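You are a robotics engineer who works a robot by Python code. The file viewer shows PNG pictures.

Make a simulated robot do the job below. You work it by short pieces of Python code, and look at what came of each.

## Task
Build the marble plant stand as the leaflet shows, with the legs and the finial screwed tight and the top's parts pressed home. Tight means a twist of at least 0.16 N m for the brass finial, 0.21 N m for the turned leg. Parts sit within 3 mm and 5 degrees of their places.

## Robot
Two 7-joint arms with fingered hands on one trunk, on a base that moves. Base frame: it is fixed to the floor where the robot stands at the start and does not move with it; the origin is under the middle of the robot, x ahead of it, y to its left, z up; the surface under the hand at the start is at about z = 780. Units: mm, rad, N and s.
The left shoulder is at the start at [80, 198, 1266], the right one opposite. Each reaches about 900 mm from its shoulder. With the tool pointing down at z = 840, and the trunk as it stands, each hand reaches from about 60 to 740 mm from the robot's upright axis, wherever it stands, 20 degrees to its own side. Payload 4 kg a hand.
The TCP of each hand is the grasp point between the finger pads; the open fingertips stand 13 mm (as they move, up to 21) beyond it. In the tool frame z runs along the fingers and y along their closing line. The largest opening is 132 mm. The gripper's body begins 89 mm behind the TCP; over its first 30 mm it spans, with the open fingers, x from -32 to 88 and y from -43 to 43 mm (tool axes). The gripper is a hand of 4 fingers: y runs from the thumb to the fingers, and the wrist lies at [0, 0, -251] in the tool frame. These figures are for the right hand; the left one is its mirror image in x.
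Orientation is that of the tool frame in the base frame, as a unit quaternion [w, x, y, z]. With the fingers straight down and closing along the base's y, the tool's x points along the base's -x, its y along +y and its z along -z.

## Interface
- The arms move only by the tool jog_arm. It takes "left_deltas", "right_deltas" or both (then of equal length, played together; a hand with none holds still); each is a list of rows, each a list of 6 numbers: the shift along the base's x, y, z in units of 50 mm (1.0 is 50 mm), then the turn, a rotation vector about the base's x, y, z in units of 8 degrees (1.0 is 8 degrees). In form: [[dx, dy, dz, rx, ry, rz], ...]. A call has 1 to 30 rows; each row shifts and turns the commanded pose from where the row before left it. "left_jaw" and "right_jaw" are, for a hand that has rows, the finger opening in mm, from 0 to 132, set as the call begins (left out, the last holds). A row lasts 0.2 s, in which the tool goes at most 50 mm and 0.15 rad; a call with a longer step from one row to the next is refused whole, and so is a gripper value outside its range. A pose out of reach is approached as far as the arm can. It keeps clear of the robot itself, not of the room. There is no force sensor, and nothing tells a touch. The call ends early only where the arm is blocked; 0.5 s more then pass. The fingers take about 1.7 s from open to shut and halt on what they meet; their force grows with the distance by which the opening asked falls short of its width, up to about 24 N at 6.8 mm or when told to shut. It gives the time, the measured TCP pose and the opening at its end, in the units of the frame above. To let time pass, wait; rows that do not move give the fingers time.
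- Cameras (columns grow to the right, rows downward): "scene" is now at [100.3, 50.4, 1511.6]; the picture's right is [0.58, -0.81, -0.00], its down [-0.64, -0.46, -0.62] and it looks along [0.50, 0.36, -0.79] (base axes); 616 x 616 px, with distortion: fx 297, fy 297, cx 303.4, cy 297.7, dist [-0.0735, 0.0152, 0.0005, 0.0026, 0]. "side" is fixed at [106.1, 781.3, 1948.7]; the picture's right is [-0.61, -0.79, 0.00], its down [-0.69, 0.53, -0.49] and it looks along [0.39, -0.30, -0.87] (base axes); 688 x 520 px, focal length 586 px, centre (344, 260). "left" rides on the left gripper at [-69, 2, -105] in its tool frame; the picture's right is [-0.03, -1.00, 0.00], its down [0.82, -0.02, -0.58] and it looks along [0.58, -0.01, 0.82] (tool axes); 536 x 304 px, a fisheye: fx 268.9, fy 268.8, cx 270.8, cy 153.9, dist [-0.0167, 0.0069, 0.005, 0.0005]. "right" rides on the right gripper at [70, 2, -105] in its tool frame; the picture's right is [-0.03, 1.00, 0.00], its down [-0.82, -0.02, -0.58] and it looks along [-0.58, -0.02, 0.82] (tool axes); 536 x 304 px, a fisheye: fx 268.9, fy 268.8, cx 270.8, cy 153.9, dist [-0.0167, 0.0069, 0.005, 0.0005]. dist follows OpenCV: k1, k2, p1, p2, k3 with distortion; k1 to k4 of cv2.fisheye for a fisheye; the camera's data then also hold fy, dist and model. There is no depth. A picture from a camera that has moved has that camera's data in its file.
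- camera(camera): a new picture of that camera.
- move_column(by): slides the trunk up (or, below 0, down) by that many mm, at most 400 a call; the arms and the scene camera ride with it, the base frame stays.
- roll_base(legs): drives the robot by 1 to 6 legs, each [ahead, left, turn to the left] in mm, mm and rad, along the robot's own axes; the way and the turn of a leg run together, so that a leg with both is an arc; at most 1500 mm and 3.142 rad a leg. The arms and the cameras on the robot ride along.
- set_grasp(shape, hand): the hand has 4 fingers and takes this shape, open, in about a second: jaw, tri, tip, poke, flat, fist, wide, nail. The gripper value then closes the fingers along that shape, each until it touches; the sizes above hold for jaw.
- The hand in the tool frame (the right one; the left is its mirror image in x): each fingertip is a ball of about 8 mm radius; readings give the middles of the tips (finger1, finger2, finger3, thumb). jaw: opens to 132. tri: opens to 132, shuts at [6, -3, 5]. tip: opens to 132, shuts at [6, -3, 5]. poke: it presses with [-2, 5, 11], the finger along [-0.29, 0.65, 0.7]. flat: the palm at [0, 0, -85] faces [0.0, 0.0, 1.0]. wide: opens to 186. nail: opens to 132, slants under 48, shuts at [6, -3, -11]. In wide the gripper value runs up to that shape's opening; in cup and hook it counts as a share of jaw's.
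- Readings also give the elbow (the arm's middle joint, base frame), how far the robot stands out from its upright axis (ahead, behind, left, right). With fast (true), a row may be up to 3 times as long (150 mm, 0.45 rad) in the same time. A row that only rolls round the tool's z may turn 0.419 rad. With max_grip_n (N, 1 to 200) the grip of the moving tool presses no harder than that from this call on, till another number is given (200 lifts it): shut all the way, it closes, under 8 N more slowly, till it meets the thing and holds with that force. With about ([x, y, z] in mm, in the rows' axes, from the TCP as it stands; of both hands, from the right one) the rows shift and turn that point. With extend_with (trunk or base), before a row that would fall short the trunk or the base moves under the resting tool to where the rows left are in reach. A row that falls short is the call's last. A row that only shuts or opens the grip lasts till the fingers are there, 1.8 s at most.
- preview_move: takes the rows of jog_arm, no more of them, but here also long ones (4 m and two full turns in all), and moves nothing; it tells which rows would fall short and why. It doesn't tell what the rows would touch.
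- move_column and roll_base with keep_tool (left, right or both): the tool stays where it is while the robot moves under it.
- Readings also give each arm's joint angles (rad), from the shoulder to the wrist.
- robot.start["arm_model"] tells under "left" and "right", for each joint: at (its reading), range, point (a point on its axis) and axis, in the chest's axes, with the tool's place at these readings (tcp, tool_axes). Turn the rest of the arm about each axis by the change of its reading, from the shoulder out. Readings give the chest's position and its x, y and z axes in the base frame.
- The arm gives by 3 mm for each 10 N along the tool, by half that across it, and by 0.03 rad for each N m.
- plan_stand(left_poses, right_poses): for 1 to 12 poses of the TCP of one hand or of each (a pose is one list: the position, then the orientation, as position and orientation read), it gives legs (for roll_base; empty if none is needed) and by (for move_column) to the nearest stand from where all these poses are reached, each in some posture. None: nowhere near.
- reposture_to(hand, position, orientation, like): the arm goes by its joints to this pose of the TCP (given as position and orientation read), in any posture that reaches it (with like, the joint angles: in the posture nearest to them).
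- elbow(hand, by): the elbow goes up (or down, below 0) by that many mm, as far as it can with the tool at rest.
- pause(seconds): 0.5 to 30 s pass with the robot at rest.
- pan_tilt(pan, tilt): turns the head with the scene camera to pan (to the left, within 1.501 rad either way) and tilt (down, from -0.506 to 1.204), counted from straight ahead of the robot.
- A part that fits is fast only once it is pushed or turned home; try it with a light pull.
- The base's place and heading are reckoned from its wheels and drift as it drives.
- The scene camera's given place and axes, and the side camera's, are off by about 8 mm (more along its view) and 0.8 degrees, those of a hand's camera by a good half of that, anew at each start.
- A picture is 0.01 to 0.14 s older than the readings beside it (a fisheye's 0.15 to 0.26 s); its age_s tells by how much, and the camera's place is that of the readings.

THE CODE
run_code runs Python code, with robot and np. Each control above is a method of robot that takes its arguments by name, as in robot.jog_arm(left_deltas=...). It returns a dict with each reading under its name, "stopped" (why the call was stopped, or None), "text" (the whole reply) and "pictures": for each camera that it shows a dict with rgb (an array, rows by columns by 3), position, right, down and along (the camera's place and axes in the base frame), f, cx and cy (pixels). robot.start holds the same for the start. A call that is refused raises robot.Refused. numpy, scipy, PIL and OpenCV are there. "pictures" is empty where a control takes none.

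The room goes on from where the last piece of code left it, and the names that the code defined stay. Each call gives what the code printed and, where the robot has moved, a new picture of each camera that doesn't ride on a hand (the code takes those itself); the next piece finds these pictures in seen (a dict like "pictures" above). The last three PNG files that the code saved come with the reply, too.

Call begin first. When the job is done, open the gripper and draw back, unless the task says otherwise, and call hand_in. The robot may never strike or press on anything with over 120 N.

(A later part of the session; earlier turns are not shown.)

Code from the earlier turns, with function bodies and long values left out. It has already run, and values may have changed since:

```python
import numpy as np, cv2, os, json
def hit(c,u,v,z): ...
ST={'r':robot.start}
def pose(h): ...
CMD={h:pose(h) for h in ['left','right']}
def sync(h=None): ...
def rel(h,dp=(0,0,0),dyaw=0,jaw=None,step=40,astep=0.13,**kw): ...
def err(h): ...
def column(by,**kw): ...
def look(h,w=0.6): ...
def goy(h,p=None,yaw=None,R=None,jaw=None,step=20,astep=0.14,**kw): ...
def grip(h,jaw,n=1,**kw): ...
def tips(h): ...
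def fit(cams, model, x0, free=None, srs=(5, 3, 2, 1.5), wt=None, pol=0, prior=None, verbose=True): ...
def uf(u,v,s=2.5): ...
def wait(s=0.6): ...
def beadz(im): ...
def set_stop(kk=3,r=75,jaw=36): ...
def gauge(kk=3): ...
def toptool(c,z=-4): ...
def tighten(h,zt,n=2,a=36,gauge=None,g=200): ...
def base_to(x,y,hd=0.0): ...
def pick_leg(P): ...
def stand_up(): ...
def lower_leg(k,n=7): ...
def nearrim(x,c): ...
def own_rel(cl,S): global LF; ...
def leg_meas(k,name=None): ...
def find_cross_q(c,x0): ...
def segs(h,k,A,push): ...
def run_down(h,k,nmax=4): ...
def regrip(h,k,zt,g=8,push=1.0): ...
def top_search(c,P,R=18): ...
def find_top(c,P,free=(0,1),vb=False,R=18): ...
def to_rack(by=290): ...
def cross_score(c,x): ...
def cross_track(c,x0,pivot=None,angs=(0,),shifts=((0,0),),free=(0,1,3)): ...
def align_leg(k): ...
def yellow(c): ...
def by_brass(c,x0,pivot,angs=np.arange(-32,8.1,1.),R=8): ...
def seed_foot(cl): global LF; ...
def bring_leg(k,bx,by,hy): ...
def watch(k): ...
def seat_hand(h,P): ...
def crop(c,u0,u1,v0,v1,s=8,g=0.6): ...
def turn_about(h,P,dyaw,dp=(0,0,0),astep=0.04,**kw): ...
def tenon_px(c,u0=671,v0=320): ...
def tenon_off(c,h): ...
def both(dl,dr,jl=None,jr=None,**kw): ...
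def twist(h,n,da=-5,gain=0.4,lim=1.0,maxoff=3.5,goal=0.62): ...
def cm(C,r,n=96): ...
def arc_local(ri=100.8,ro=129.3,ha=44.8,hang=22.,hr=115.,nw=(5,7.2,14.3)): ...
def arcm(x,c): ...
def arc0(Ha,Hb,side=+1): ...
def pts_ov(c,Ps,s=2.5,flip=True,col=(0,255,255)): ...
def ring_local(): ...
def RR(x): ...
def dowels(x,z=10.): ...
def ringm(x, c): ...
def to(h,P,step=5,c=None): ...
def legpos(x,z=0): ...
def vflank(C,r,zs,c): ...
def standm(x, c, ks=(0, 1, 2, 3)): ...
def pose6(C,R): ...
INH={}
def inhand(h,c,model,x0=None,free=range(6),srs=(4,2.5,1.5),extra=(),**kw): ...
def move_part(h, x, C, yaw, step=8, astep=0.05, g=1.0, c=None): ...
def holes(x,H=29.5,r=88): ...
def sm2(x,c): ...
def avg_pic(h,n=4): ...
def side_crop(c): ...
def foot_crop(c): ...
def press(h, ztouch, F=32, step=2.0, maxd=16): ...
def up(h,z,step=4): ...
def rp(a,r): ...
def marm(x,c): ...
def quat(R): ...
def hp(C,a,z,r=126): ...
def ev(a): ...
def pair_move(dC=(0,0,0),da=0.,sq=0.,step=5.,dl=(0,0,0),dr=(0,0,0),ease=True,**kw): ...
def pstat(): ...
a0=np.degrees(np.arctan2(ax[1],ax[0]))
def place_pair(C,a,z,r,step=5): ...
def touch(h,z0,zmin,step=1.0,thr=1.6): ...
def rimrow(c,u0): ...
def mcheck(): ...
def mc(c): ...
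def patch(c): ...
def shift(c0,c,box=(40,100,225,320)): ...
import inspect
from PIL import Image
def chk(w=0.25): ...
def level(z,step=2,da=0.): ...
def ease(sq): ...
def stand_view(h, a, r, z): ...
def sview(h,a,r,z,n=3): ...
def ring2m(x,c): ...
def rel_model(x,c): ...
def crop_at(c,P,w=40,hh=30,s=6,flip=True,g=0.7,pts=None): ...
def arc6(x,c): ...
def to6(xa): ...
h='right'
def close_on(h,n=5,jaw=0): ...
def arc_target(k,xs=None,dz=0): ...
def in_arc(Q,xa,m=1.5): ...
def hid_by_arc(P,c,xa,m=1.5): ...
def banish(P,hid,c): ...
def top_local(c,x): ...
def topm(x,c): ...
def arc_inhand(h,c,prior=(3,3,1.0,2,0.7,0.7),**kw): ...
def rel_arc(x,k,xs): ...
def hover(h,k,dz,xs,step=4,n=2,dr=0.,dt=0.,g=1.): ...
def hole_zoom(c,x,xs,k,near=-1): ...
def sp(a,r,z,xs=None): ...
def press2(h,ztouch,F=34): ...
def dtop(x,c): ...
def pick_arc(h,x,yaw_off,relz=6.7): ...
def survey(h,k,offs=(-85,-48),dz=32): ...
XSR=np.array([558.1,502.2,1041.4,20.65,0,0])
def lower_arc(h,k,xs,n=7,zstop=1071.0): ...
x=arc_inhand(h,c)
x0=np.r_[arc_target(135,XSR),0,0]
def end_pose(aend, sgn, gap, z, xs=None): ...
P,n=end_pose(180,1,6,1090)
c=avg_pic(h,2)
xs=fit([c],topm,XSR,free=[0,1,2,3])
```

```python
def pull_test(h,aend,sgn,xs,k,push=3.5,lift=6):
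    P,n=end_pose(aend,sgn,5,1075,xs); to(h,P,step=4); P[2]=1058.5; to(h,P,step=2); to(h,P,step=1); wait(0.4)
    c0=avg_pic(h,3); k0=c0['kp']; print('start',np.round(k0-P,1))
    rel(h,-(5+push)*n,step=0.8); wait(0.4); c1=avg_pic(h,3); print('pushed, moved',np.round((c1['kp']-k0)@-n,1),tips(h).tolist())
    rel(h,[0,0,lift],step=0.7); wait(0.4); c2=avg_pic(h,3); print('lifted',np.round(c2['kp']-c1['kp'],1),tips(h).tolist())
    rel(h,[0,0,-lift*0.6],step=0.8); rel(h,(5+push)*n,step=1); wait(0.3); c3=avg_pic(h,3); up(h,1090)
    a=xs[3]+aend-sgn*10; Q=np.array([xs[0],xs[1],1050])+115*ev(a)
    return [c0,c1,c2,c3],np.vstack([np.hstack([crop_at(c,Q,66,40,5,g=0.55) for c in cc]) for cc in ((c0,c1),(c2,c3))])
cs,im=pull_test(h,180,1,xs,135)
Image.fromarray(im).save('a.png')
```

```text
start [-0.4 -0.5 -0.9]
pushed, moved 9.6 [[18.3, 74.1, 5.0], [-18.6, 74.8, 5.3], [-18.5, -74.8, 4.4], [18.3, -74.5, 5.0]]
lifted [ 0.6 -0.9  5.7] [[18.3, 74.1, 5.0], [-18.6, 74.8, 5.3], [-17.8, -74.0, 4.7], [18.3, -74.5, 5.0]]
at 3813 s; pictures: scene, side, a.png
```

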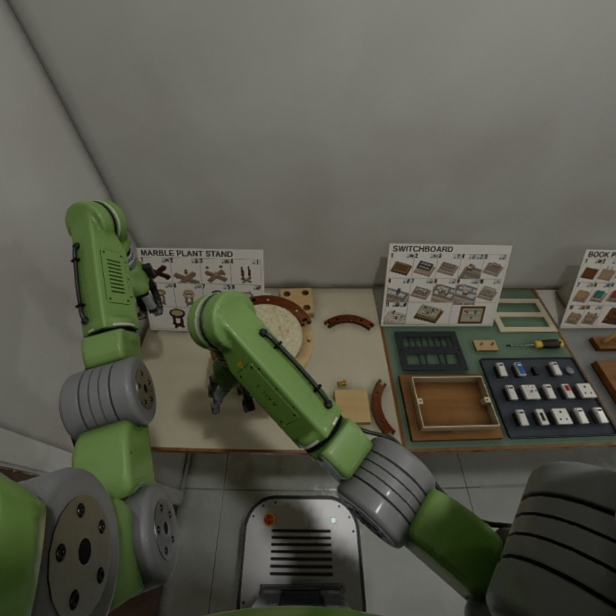

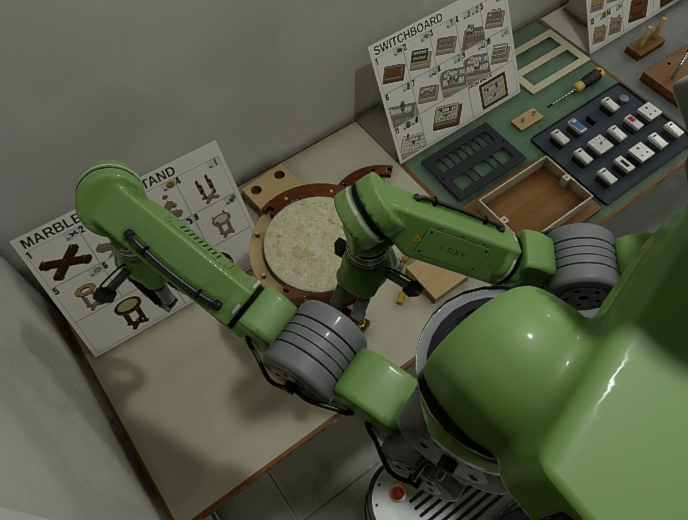

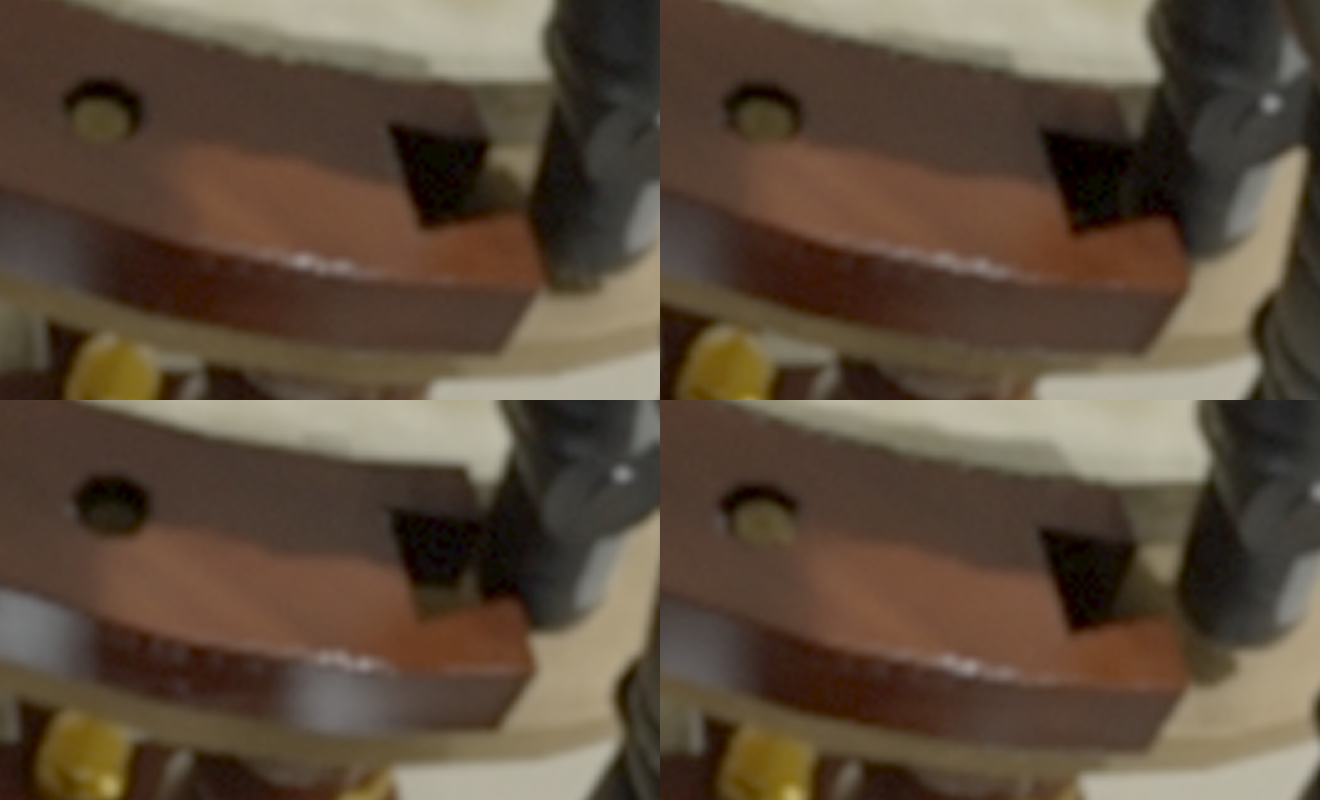

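```python
up(h,1100)
P,n=end_pose(-90,-1,6,1100); goy(h,[540,440,1100],65,step=10); goy(h,P,XSR[3]+90,step=10); up(h,1090); wait(0.5)
c=avg_pic(h,2); xs=fit([c],topm,XSR,free=[0,1,2,3])
cs,im=pull_test(h,-90,-1,xs,-45)
Image.fromarray(im).save('a.png')
```

```text
fit [ 559.6   504.   1040.93   20.54    0.      0.  ] n 164 med px 0.22
start [ 0.1 -0.3 -0.9]
pushed, moved 6.9 [[18.3, 74.1, 5.0], [-17.5, 75.4, 5.0], [-18.2, -75.0, 5.1], [18.3, -74.5, 5.0]]
lifted [-0.7 -0.9  4.8] [[18.3, 74.1, 5.0], [-18.6, 74.6, 4.7], [-18.2, -75.0, 5.1], [18.3, -74.5, 5.0]]
at 3841 s; pictures: scene, side, a.png
```

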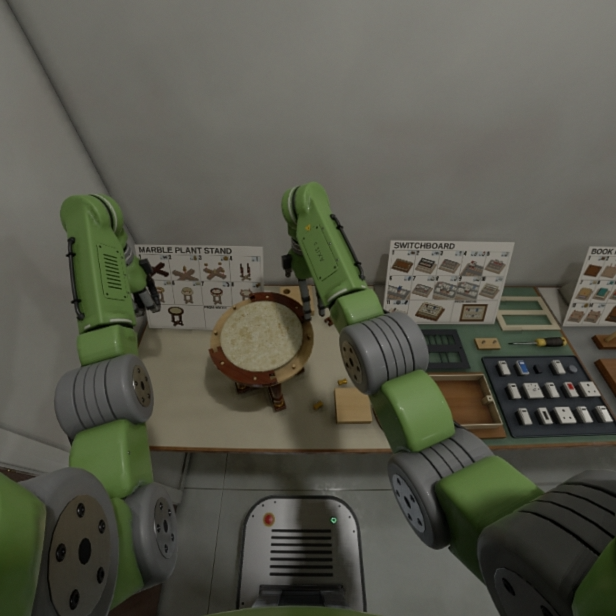

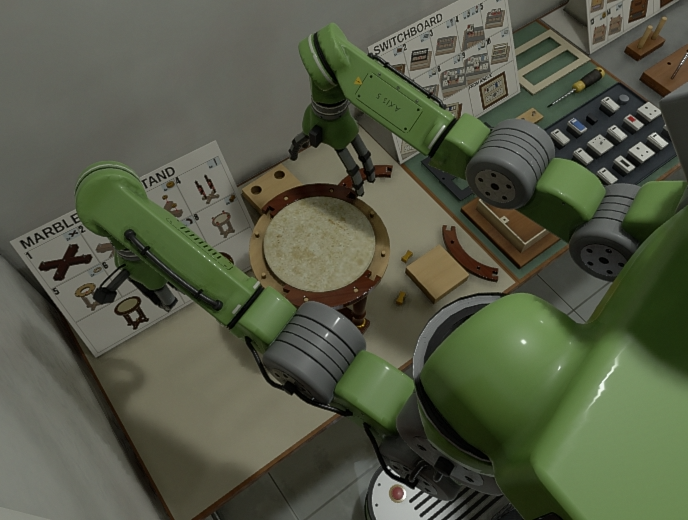

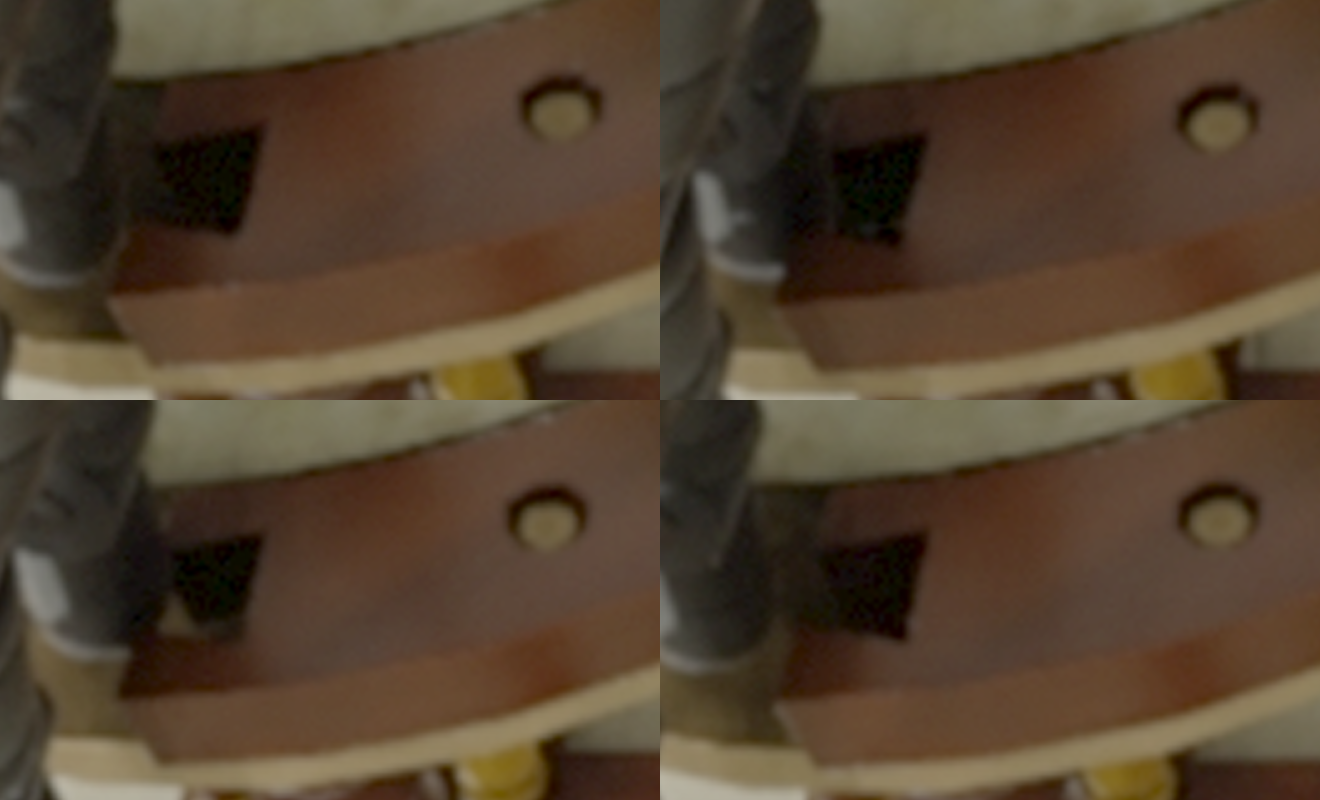

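```python
up(h,1105); goy(h,[680,430,1105],70,step=10); 
base_to(-20,404); wait(1.5); sync(); print(pose('left')[0],pose('right')[0],ST['r']['chest position'])
c=avg_pic(h,2); xsr=fit([c],topm,XSR,free=[0,1,2,3])
grip(h,0,max_grip_n=24); grip('left',132,max_grip_n=24)
goy('left',[500,650,1110],100,step=10); goy('left',[480,570,1100],65.6,step=8); wait(0.6); cl=avg_pic('left',2); xsl=fit([cl],topm,XSR,free=[0,1,2,3])
Image.fromarray(np.vstack([pts_ov(c,[topm(xsr,c)[0]]),pts_ov(cl,[topm(xsl,cl)[0]])])).save('a.png')
```

```text
base [-16.1, 406.4, -0.001] None
[ 517.   767.3 1118.5] [ 603.1  428.  1105.2] [-12.2, 405.7, 1414.7]
fit [ 557.43  502.01 1041.89   21.02    0.      0.  ] n 237 med px 0.25
fit [ 558.98  502.76 1042.2    20.64    0.      0.  ] n 192 med px 0.20
at 3861 s; pictures: scene, side, a.png
```

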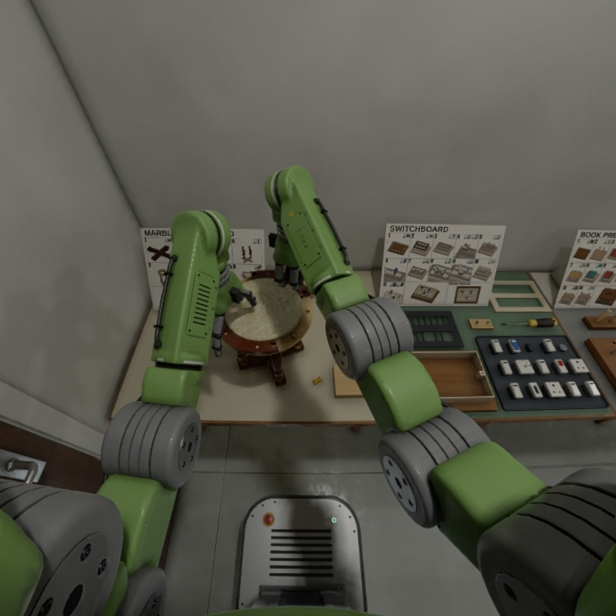

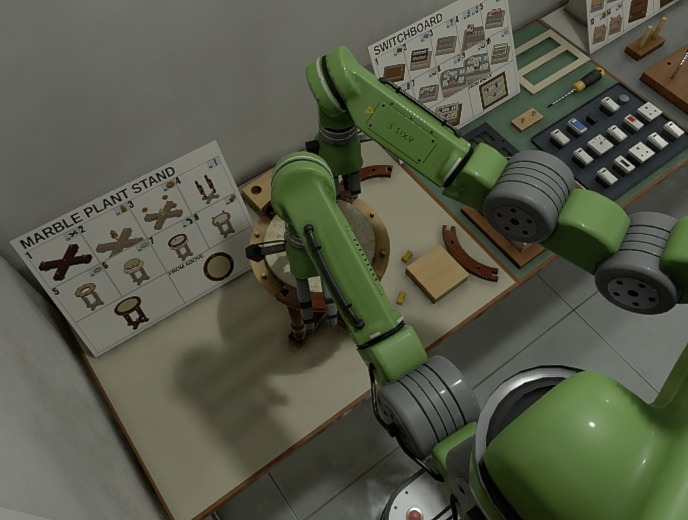

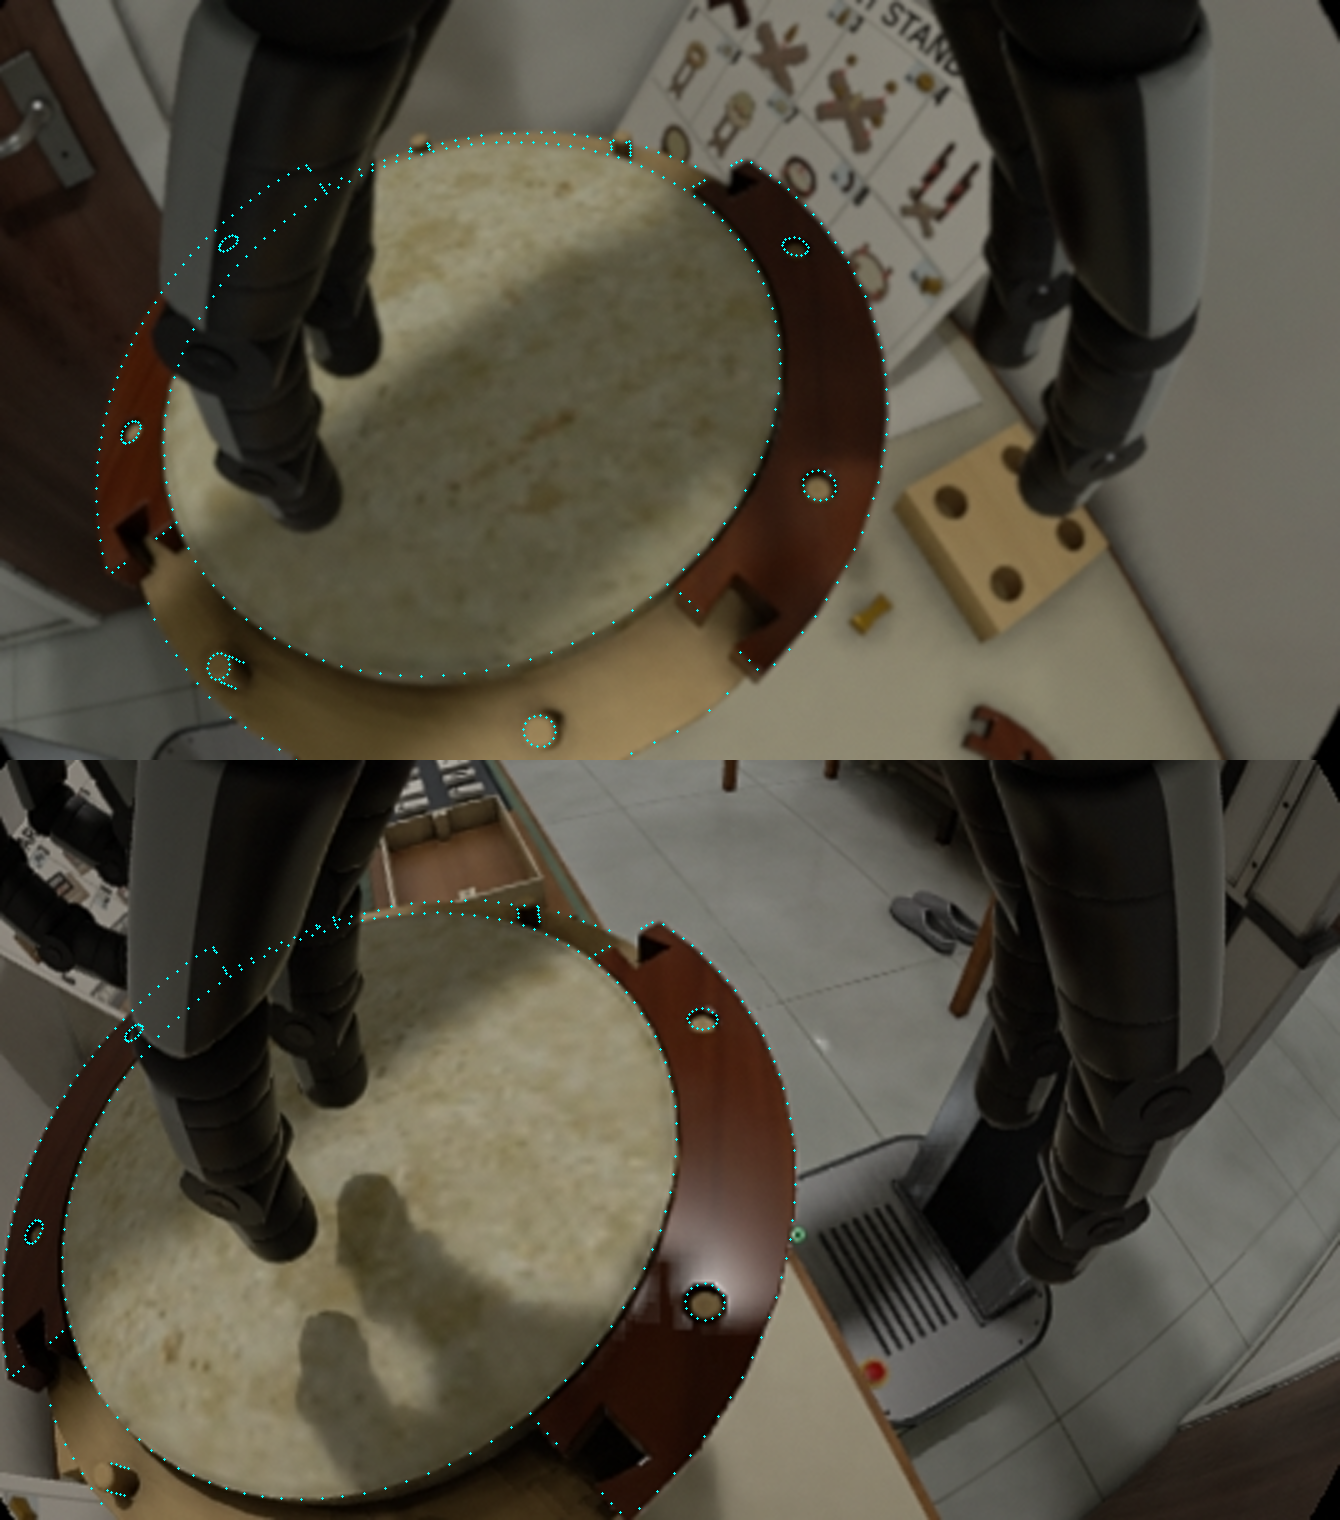

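```python
grip('left',0,max_grip_n=24); column(15); wait(0.8); sync()
XSL=xsl.copy(); XSR=np.array([557.6,502.1,1041.5,20.7,0,0])
def hold_down(h,a,r,yaw,xs,F=20):
    goy(h,sp(a,r,1088,xs),yaw,step=8); to(h,sp(a,r,1079,xs),step=3); press2(h,1071,F)
def press_arc(h,k,xs,yo,F=36,offs=(0,-20,20)):
    for d in offs:
        goy(h,sp(k+d,114,1083,xs),xs[3]+k+d+yo,step=6); to(h,sp(k+d,114,1079,xs),step=3); press2(h,1071,F); up(h,1080)
    up(h,1090)
hold_down('right',-50,52,80,XSR)
press_arc('left',135,XSL,-90)
up('right',1090); sync()
```

```text
press right [(1073.2, 8), (1072.8, 16), (1071.2, 21)]
press left [(1072.3, -2), (1071.0, 4), (1070.9, 14), (1070.8, 19), (1070.9, 26), (1070.9, 31), (1071.4, 39)]
press left [(1071.3, 2), (1071.2, 12), (1071.2, 22), (1070.9, 27), (1070.8, 32), (1070.8, 38)]
press left [(1071.0, 3), (1070.8, 12), (1071.0, 23), (1070.9, 28), (1070.8, 34), (1071.4, 42)]
at 3921 s; pictures: scene, side
```

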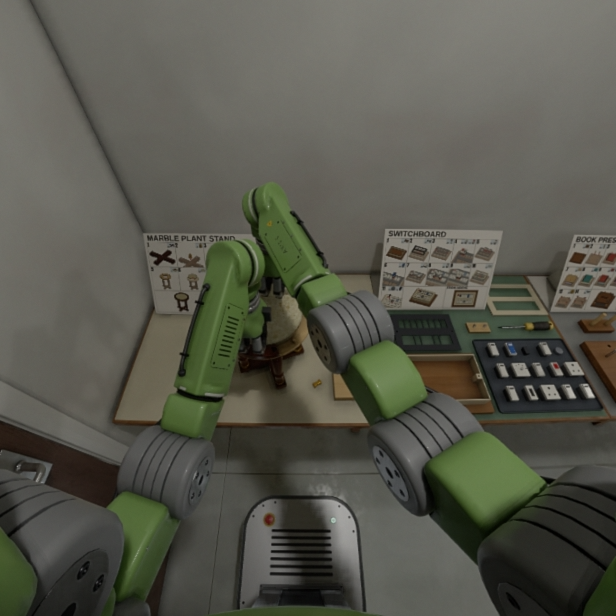

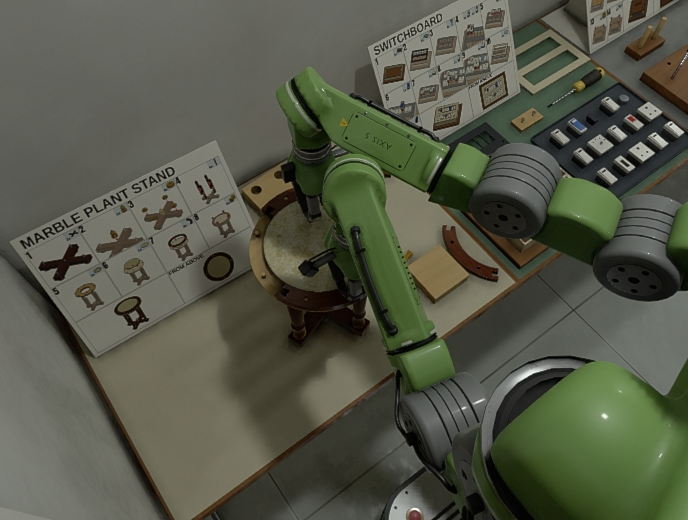

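```python
goy('left',[480,600,1100],90,step=10); goy('left',[510,770,1110],110,step=12)
grip(h,132,max_grip_n=10); up(h,1100)
P,n=end_pose(180,1,6,1095); goy(h,P,XSR[3],step=10); up(h,1090); wait(0.5); c=avg_pic(h,2); xs=fit([c],topm,XSR,free=[0,1,2,3])
cs,im=pull_test(h,180,1,xs,135)
Image.fromarray(im).save('a.png')
```

```text
fit [ 558.58  500.8  1041.57   20.52    0.      0.  ] n 169 med px 0.36
start [0.1 0.1 0.3]
pushed, moved 6.5 [[18.4, 74.0, 6.4], [-17.4, 74.4, 4.6], [-18.1, -75.5, 4.6], [18.1, -74.2, 5.2]]
lifted [0.2 0.7 5.1] [[18.4, 74.0, 6.4], [-17.4, 74.4, 4.6], [-18.3, -73.6, 5.4], [18.1, -74.2, 5.2]]
at 3953 s; pictures: scene, side, a.png
```

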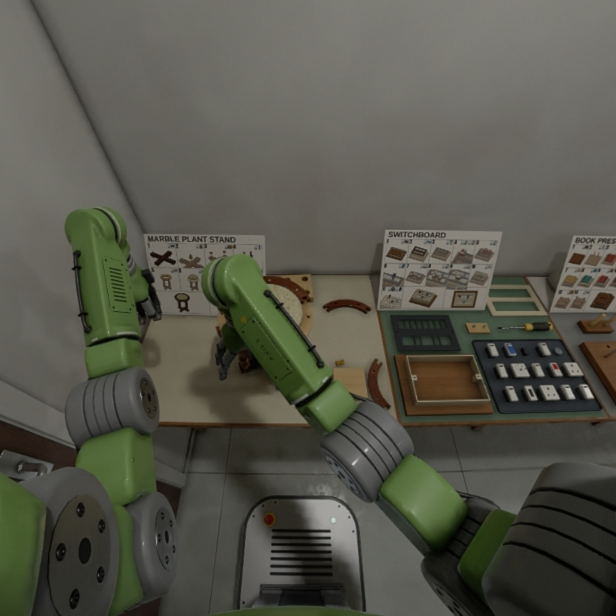

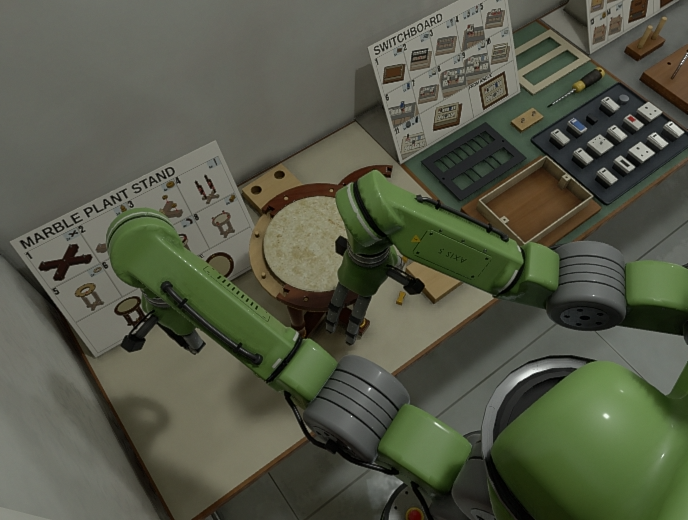

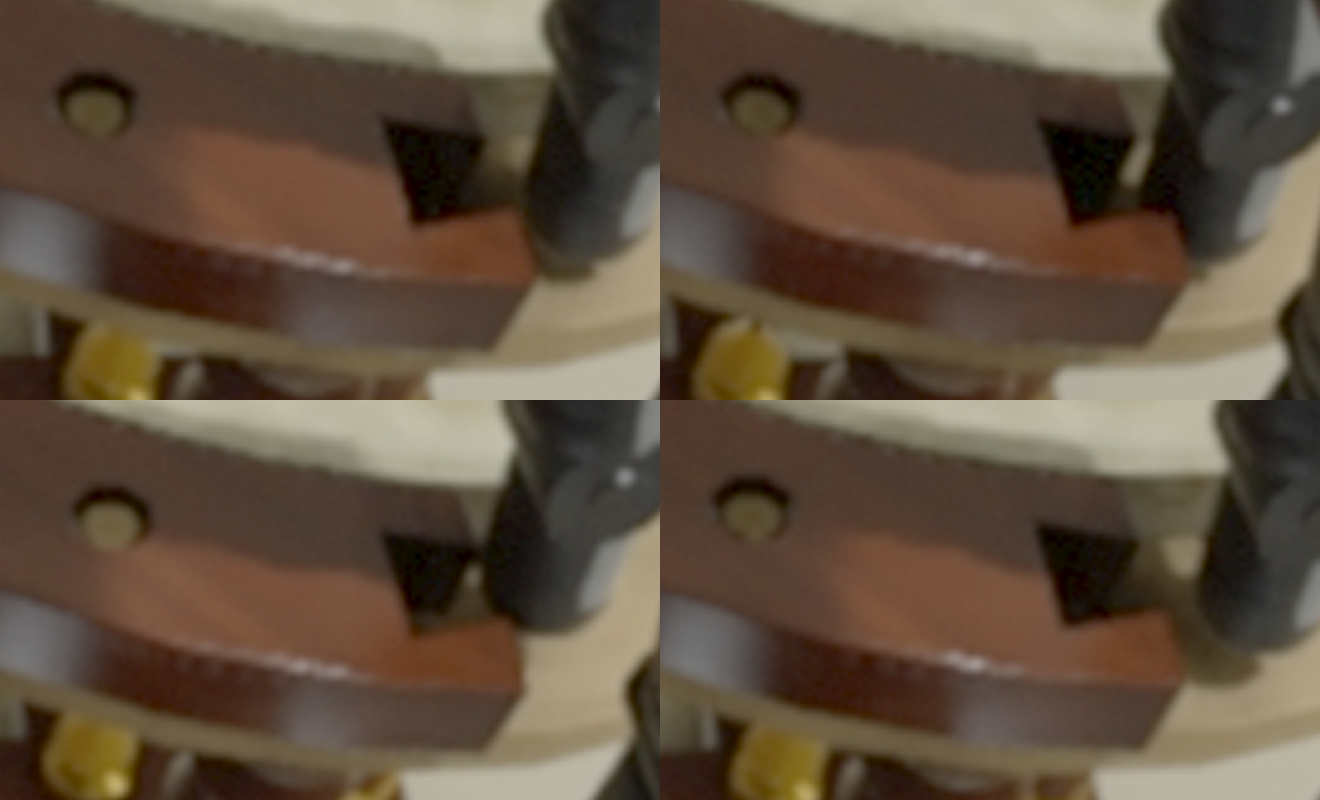

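```python
xs2=xs.copy(); xs2[:2]+=1.0*ev(20.6)[:2]
cs,im=pull_test(h,180,1,xs2,135,push=6)
Image.fromarray(im).save('a.png')
```

```text
start [-1.5  0.8  0.2]
pushed, moved 8.7 [[18.4, 74.0, 6.4], [-17.4, 74.4, 4.6], [-18.1, -76.1, 3.9], [18.1, -74.2, 5.2]]
lifted [-1.8 -0.4  4.2] [[18.4, 74.0, 6.4], [-17.4, 74.4, 4.6], [-18.0, -72.9, 6.3], [18.1, -74.2, 5.2]]
at 3972 s; pictures: scene, side, a.png
```

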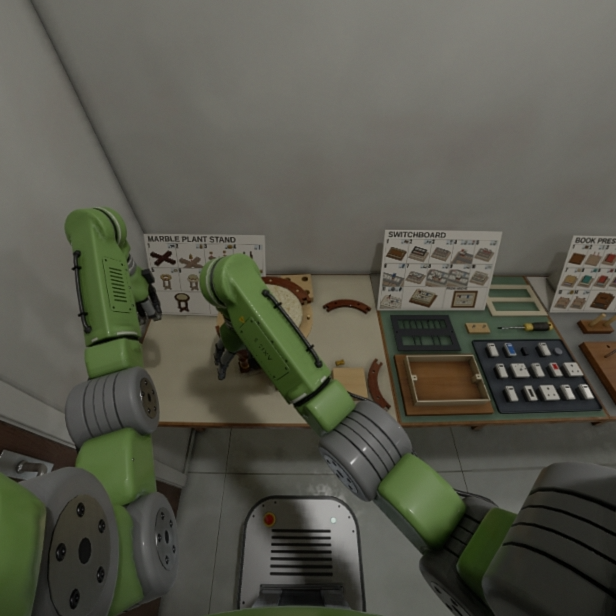

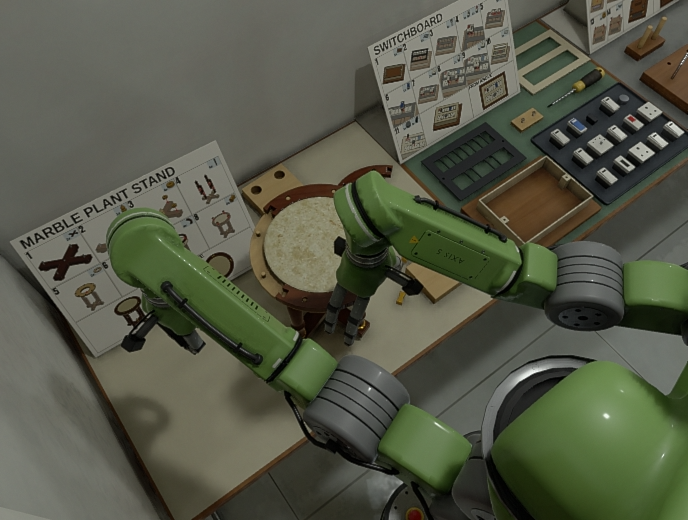

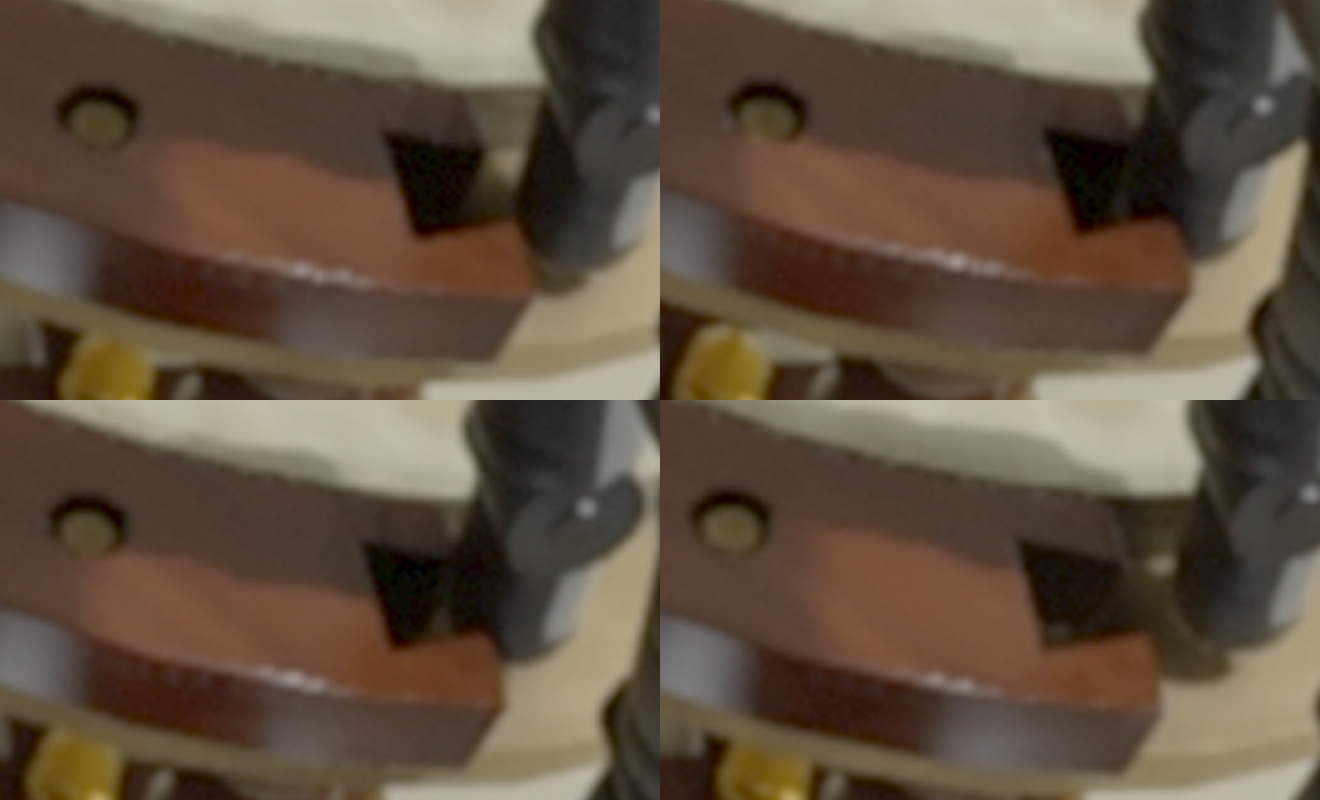

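```python
up(h,1100); goy(h,[480,300,1095],5,step=12); goy(h,[470,200,930],5,step=12); wait(0.6); c=avg_pic(h,3)
Image.fromarray(pts_ov(c,[])).save('a.png')
```

```text
at 3982 s; pictures: scene, side, a.png
```

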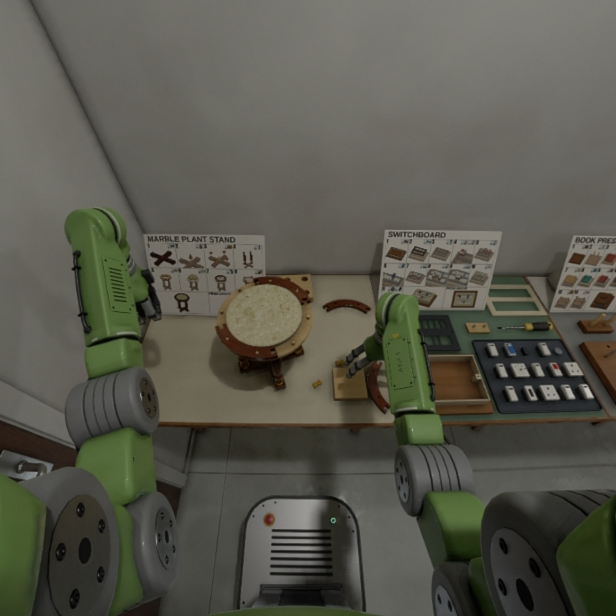

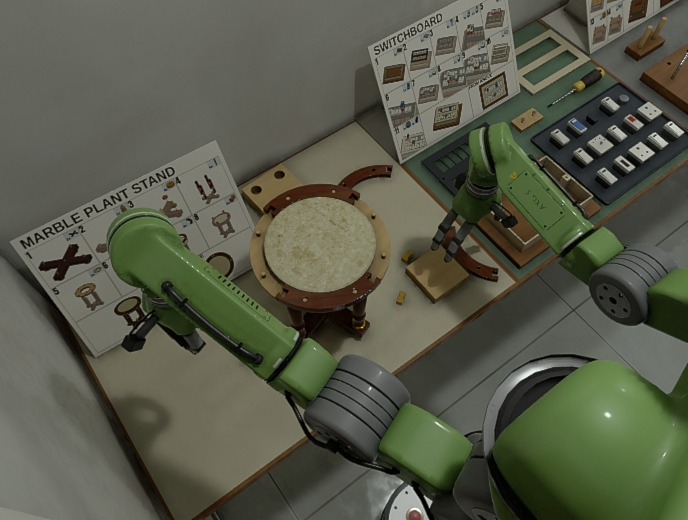

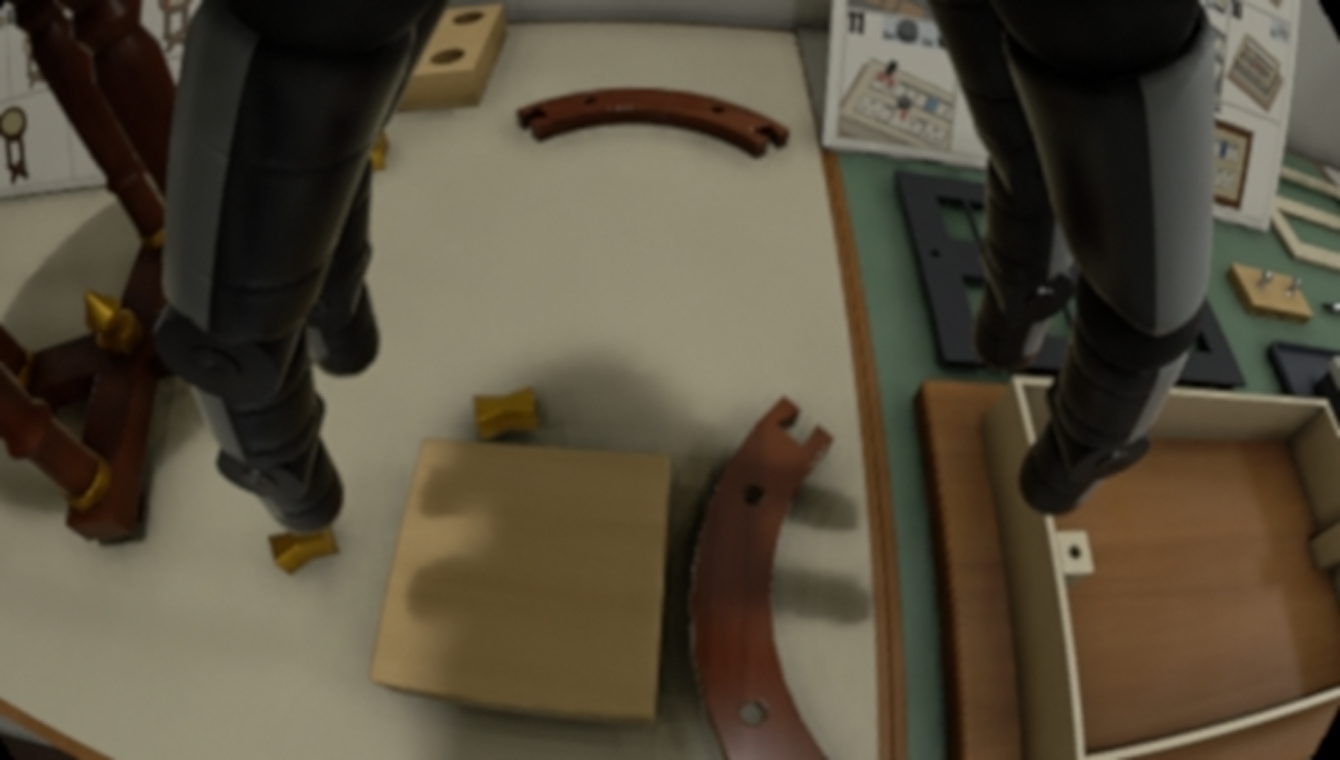

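```python
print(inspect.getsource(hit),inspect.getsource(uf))
def fp(u,v,s=2.5): return (535.5-(u+.5)/s,303.5-(v+.5)/s)
H=lambda u,v,z: hit(c,fp(u,v),z)
Ha,Hb=H(752,494,793),H(752,713,793); print(Ha,Hb)
for p in ((424,440),(670,457),(657,716),(372,682)): print('block',H(*p,808))
a0=arc0(Ha,Hb,-1); print(a0); x=fit([c],arc6,to6(a0),free=[0,1,2,3])
Image.fromarray(pts_ov(c,[arc6(x,c)[0]])).save('a.png')
```

```text
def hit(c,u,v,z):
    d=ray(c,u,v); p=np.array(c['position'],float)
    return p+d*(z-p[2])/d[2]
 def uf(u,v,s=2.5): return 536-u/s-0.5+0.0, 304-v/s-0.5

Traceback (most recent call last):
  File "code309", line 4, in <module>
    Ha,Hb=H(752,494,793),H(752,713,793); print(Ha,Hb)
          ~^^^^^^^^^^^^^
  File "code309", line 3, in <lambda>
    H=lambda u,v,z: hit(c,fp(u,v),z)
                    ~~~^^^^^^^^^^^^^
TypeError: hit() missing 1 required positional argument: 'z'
at 3982 s; pictures: none, as the robot has not moved
```

```python
H=lambda u,v,z: hit(c,*uf(u,v),z)
Ha,Hb=H(752,494,793),H(752,713,793); print(Ha,Hb)
for p in ((424,440),(670,457),(657,716),(372,682)): print('block',H(*p,808))
a0=arc0(Ha,Hb,-1); print(a0); x=fit([c],arc6,to6(a0),free=[0,1,2,3])
Image.fromarray(pts_ov(c,[arc6(x,c)[0]])).save('a.png')
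```

```text
[516.18 171.47 793.  ] [430.23 169.89 793.  ]
block [521.27 302.11 808.  ]
block [522.48 204.48 808.  ]
block [425.97 202.51 808.  ]
block [423.77 300.27 808.  ]
[np.float64(475.1627653620053), np.float64(64.07239951903566), np.float64(793.0), np.float64(91.05199754951916), 100.8, 129.3, 44.8, 22, 115]
fit [473.21 178.28 791.13  91.25   0.     0.  ] n 108 med px 0.25
at 3982 s; pictures: a.png
```

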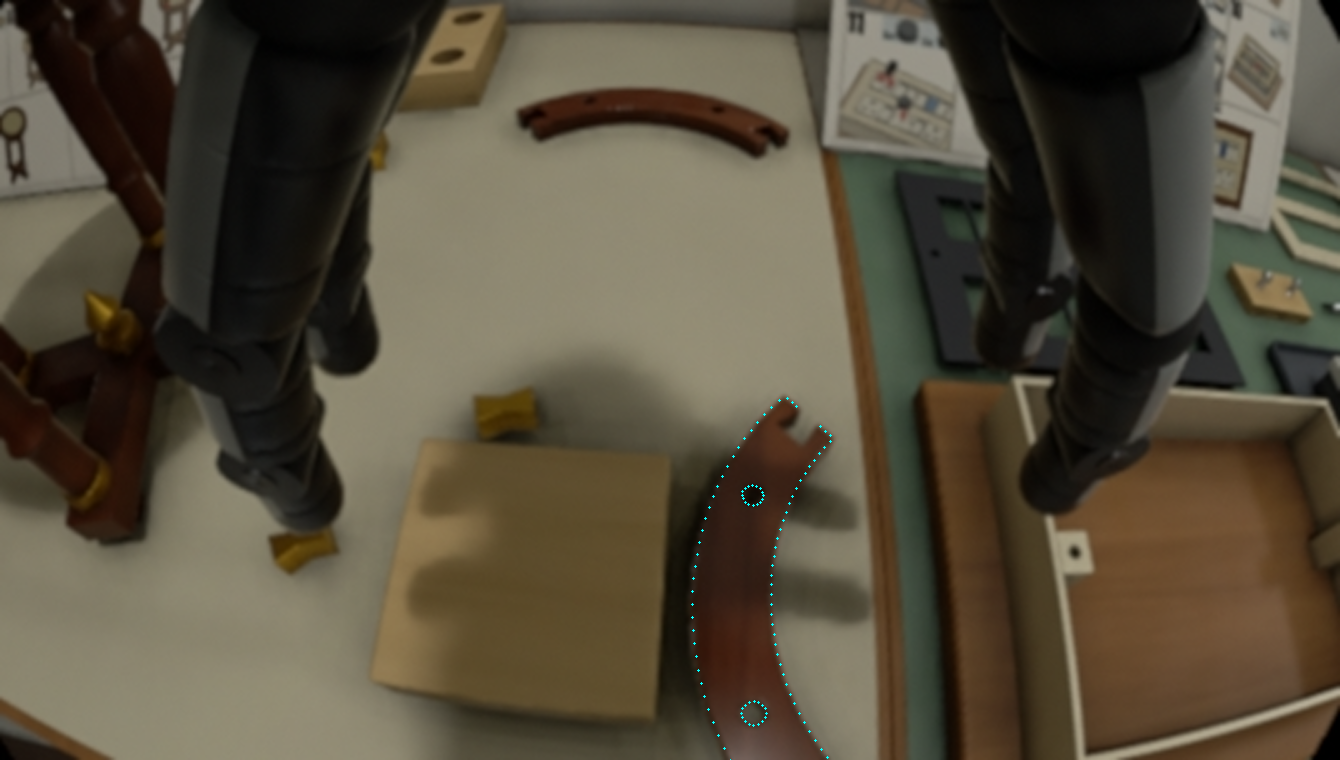

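```python
column(-50); wait(0.8); sync(); print(pose(h)[0],pose('left')[0])
goy(h,[473,156,870],-88.75,step=8,jaw=30,max_grip_n=10); wait(0.8)
to(h,[473.2,155.5,825],step=5); c=look(h); print(c['kp'],tips(h).tolist())
to(h,[473.2,155.5,812],step=3); c=look(h); x1=fit([c],arc6,x,free=[0,1,2,3])
Image.fromarray(pts_ov(c,[arc6(x1,c)[0]])).save('a.png')
```

```text
[469.6 202.2 880.4] [ 508.   768.7 1063.2]
[474.19 153.39 825.22] [[17.3, 22.9, 4.8], [-18.4, 23.0, 4.7], [-17.9, -22.6, 4.9], [17.9, -22.9, 4.9]]
fit [472.63 179.84 791.99  91.12   0.     0.  ] n 58 med px 0.16
at 3994 s; pictures: scene, side, a.png
```

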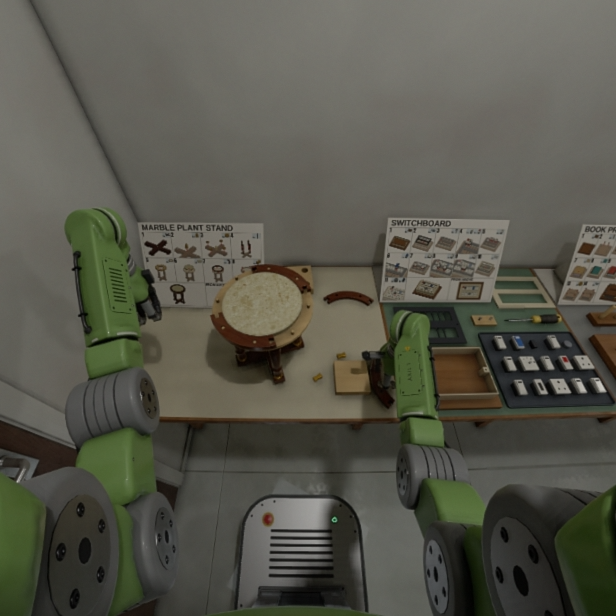

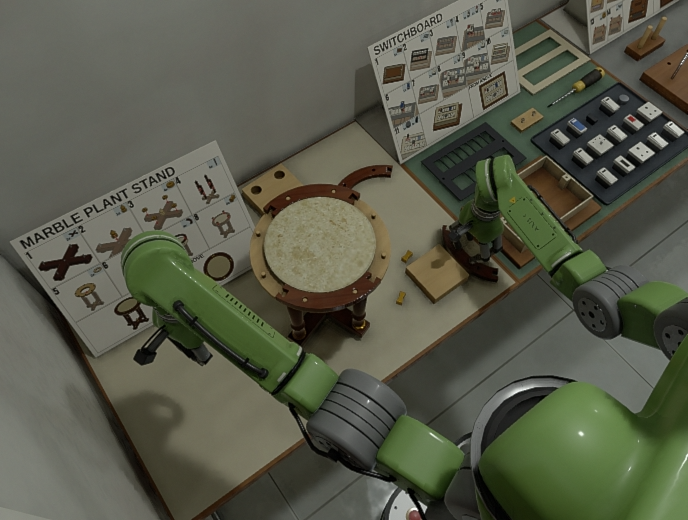

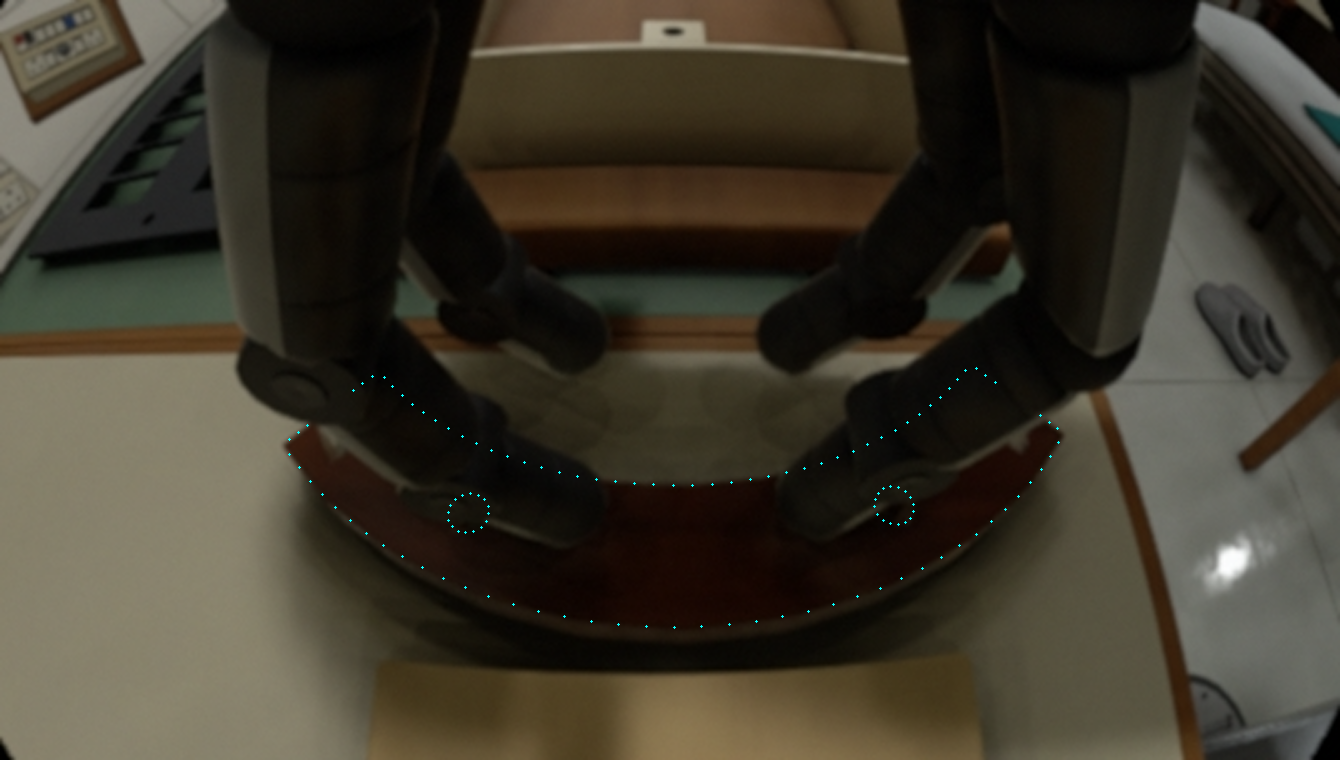

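```python
c=look(h); print(c['kp']); rel(h,[0,0,806.3-c['kp'][2]],step=1); wait(0.3); print(pose(h)[0],err(h))
for i in range(4):
    rel(h,[26,0,0],step=3); c=look(h,0.3); x1=fit([c],arc6,x1+[26,0,0,0,0,0],free=[0,1,2,3]); print(c['kp'],np.round(err(h)[:3],1))
    if abs(x1[0]-c['kp'][0])>6: break
up(h,850); c=look(h); x1=fit([c],arc6,x1,free=[0,1,2,3])
Image.fromarray(pts_ov(c,[arc6(x1,c)[0]])).save('a.png')
```

```text
[472.7  155.93 811.83]
[473.9 155.8 808.6] [ 1.21  0.18  1.43 -0.08 -0.24  0.21]
fit [496.74 180.2  793.92  89.85   0.     0.  ] n 14 med px 0.09
[498.94 155.   808.86] [ 1.  -0.5  2.5]
fit [521.5  182.36 797.68  87.68   0.     0.  ] n 15 med px 0.12
[523.54 154.74 808.62] [-1.5 -1.   0.9]
fit [555.91 184.46 806.61  87.26   0.     0.  ] n 12 med px 0.05
[551.06 156.46 807.92] [ 0.4  1.  -0.1]
fit [589.61 184.12 813.62  84.36   0.     0.  ] n 16 med px 0.17
[577.98 155.97 808.16] [ 1.7 -0.6  1.2]
fit [592.02 182.15 812.63  82.49   0.     0.  ] n 9 med px 0.04
at 4010 s; pictures: scene, side, a.png
```

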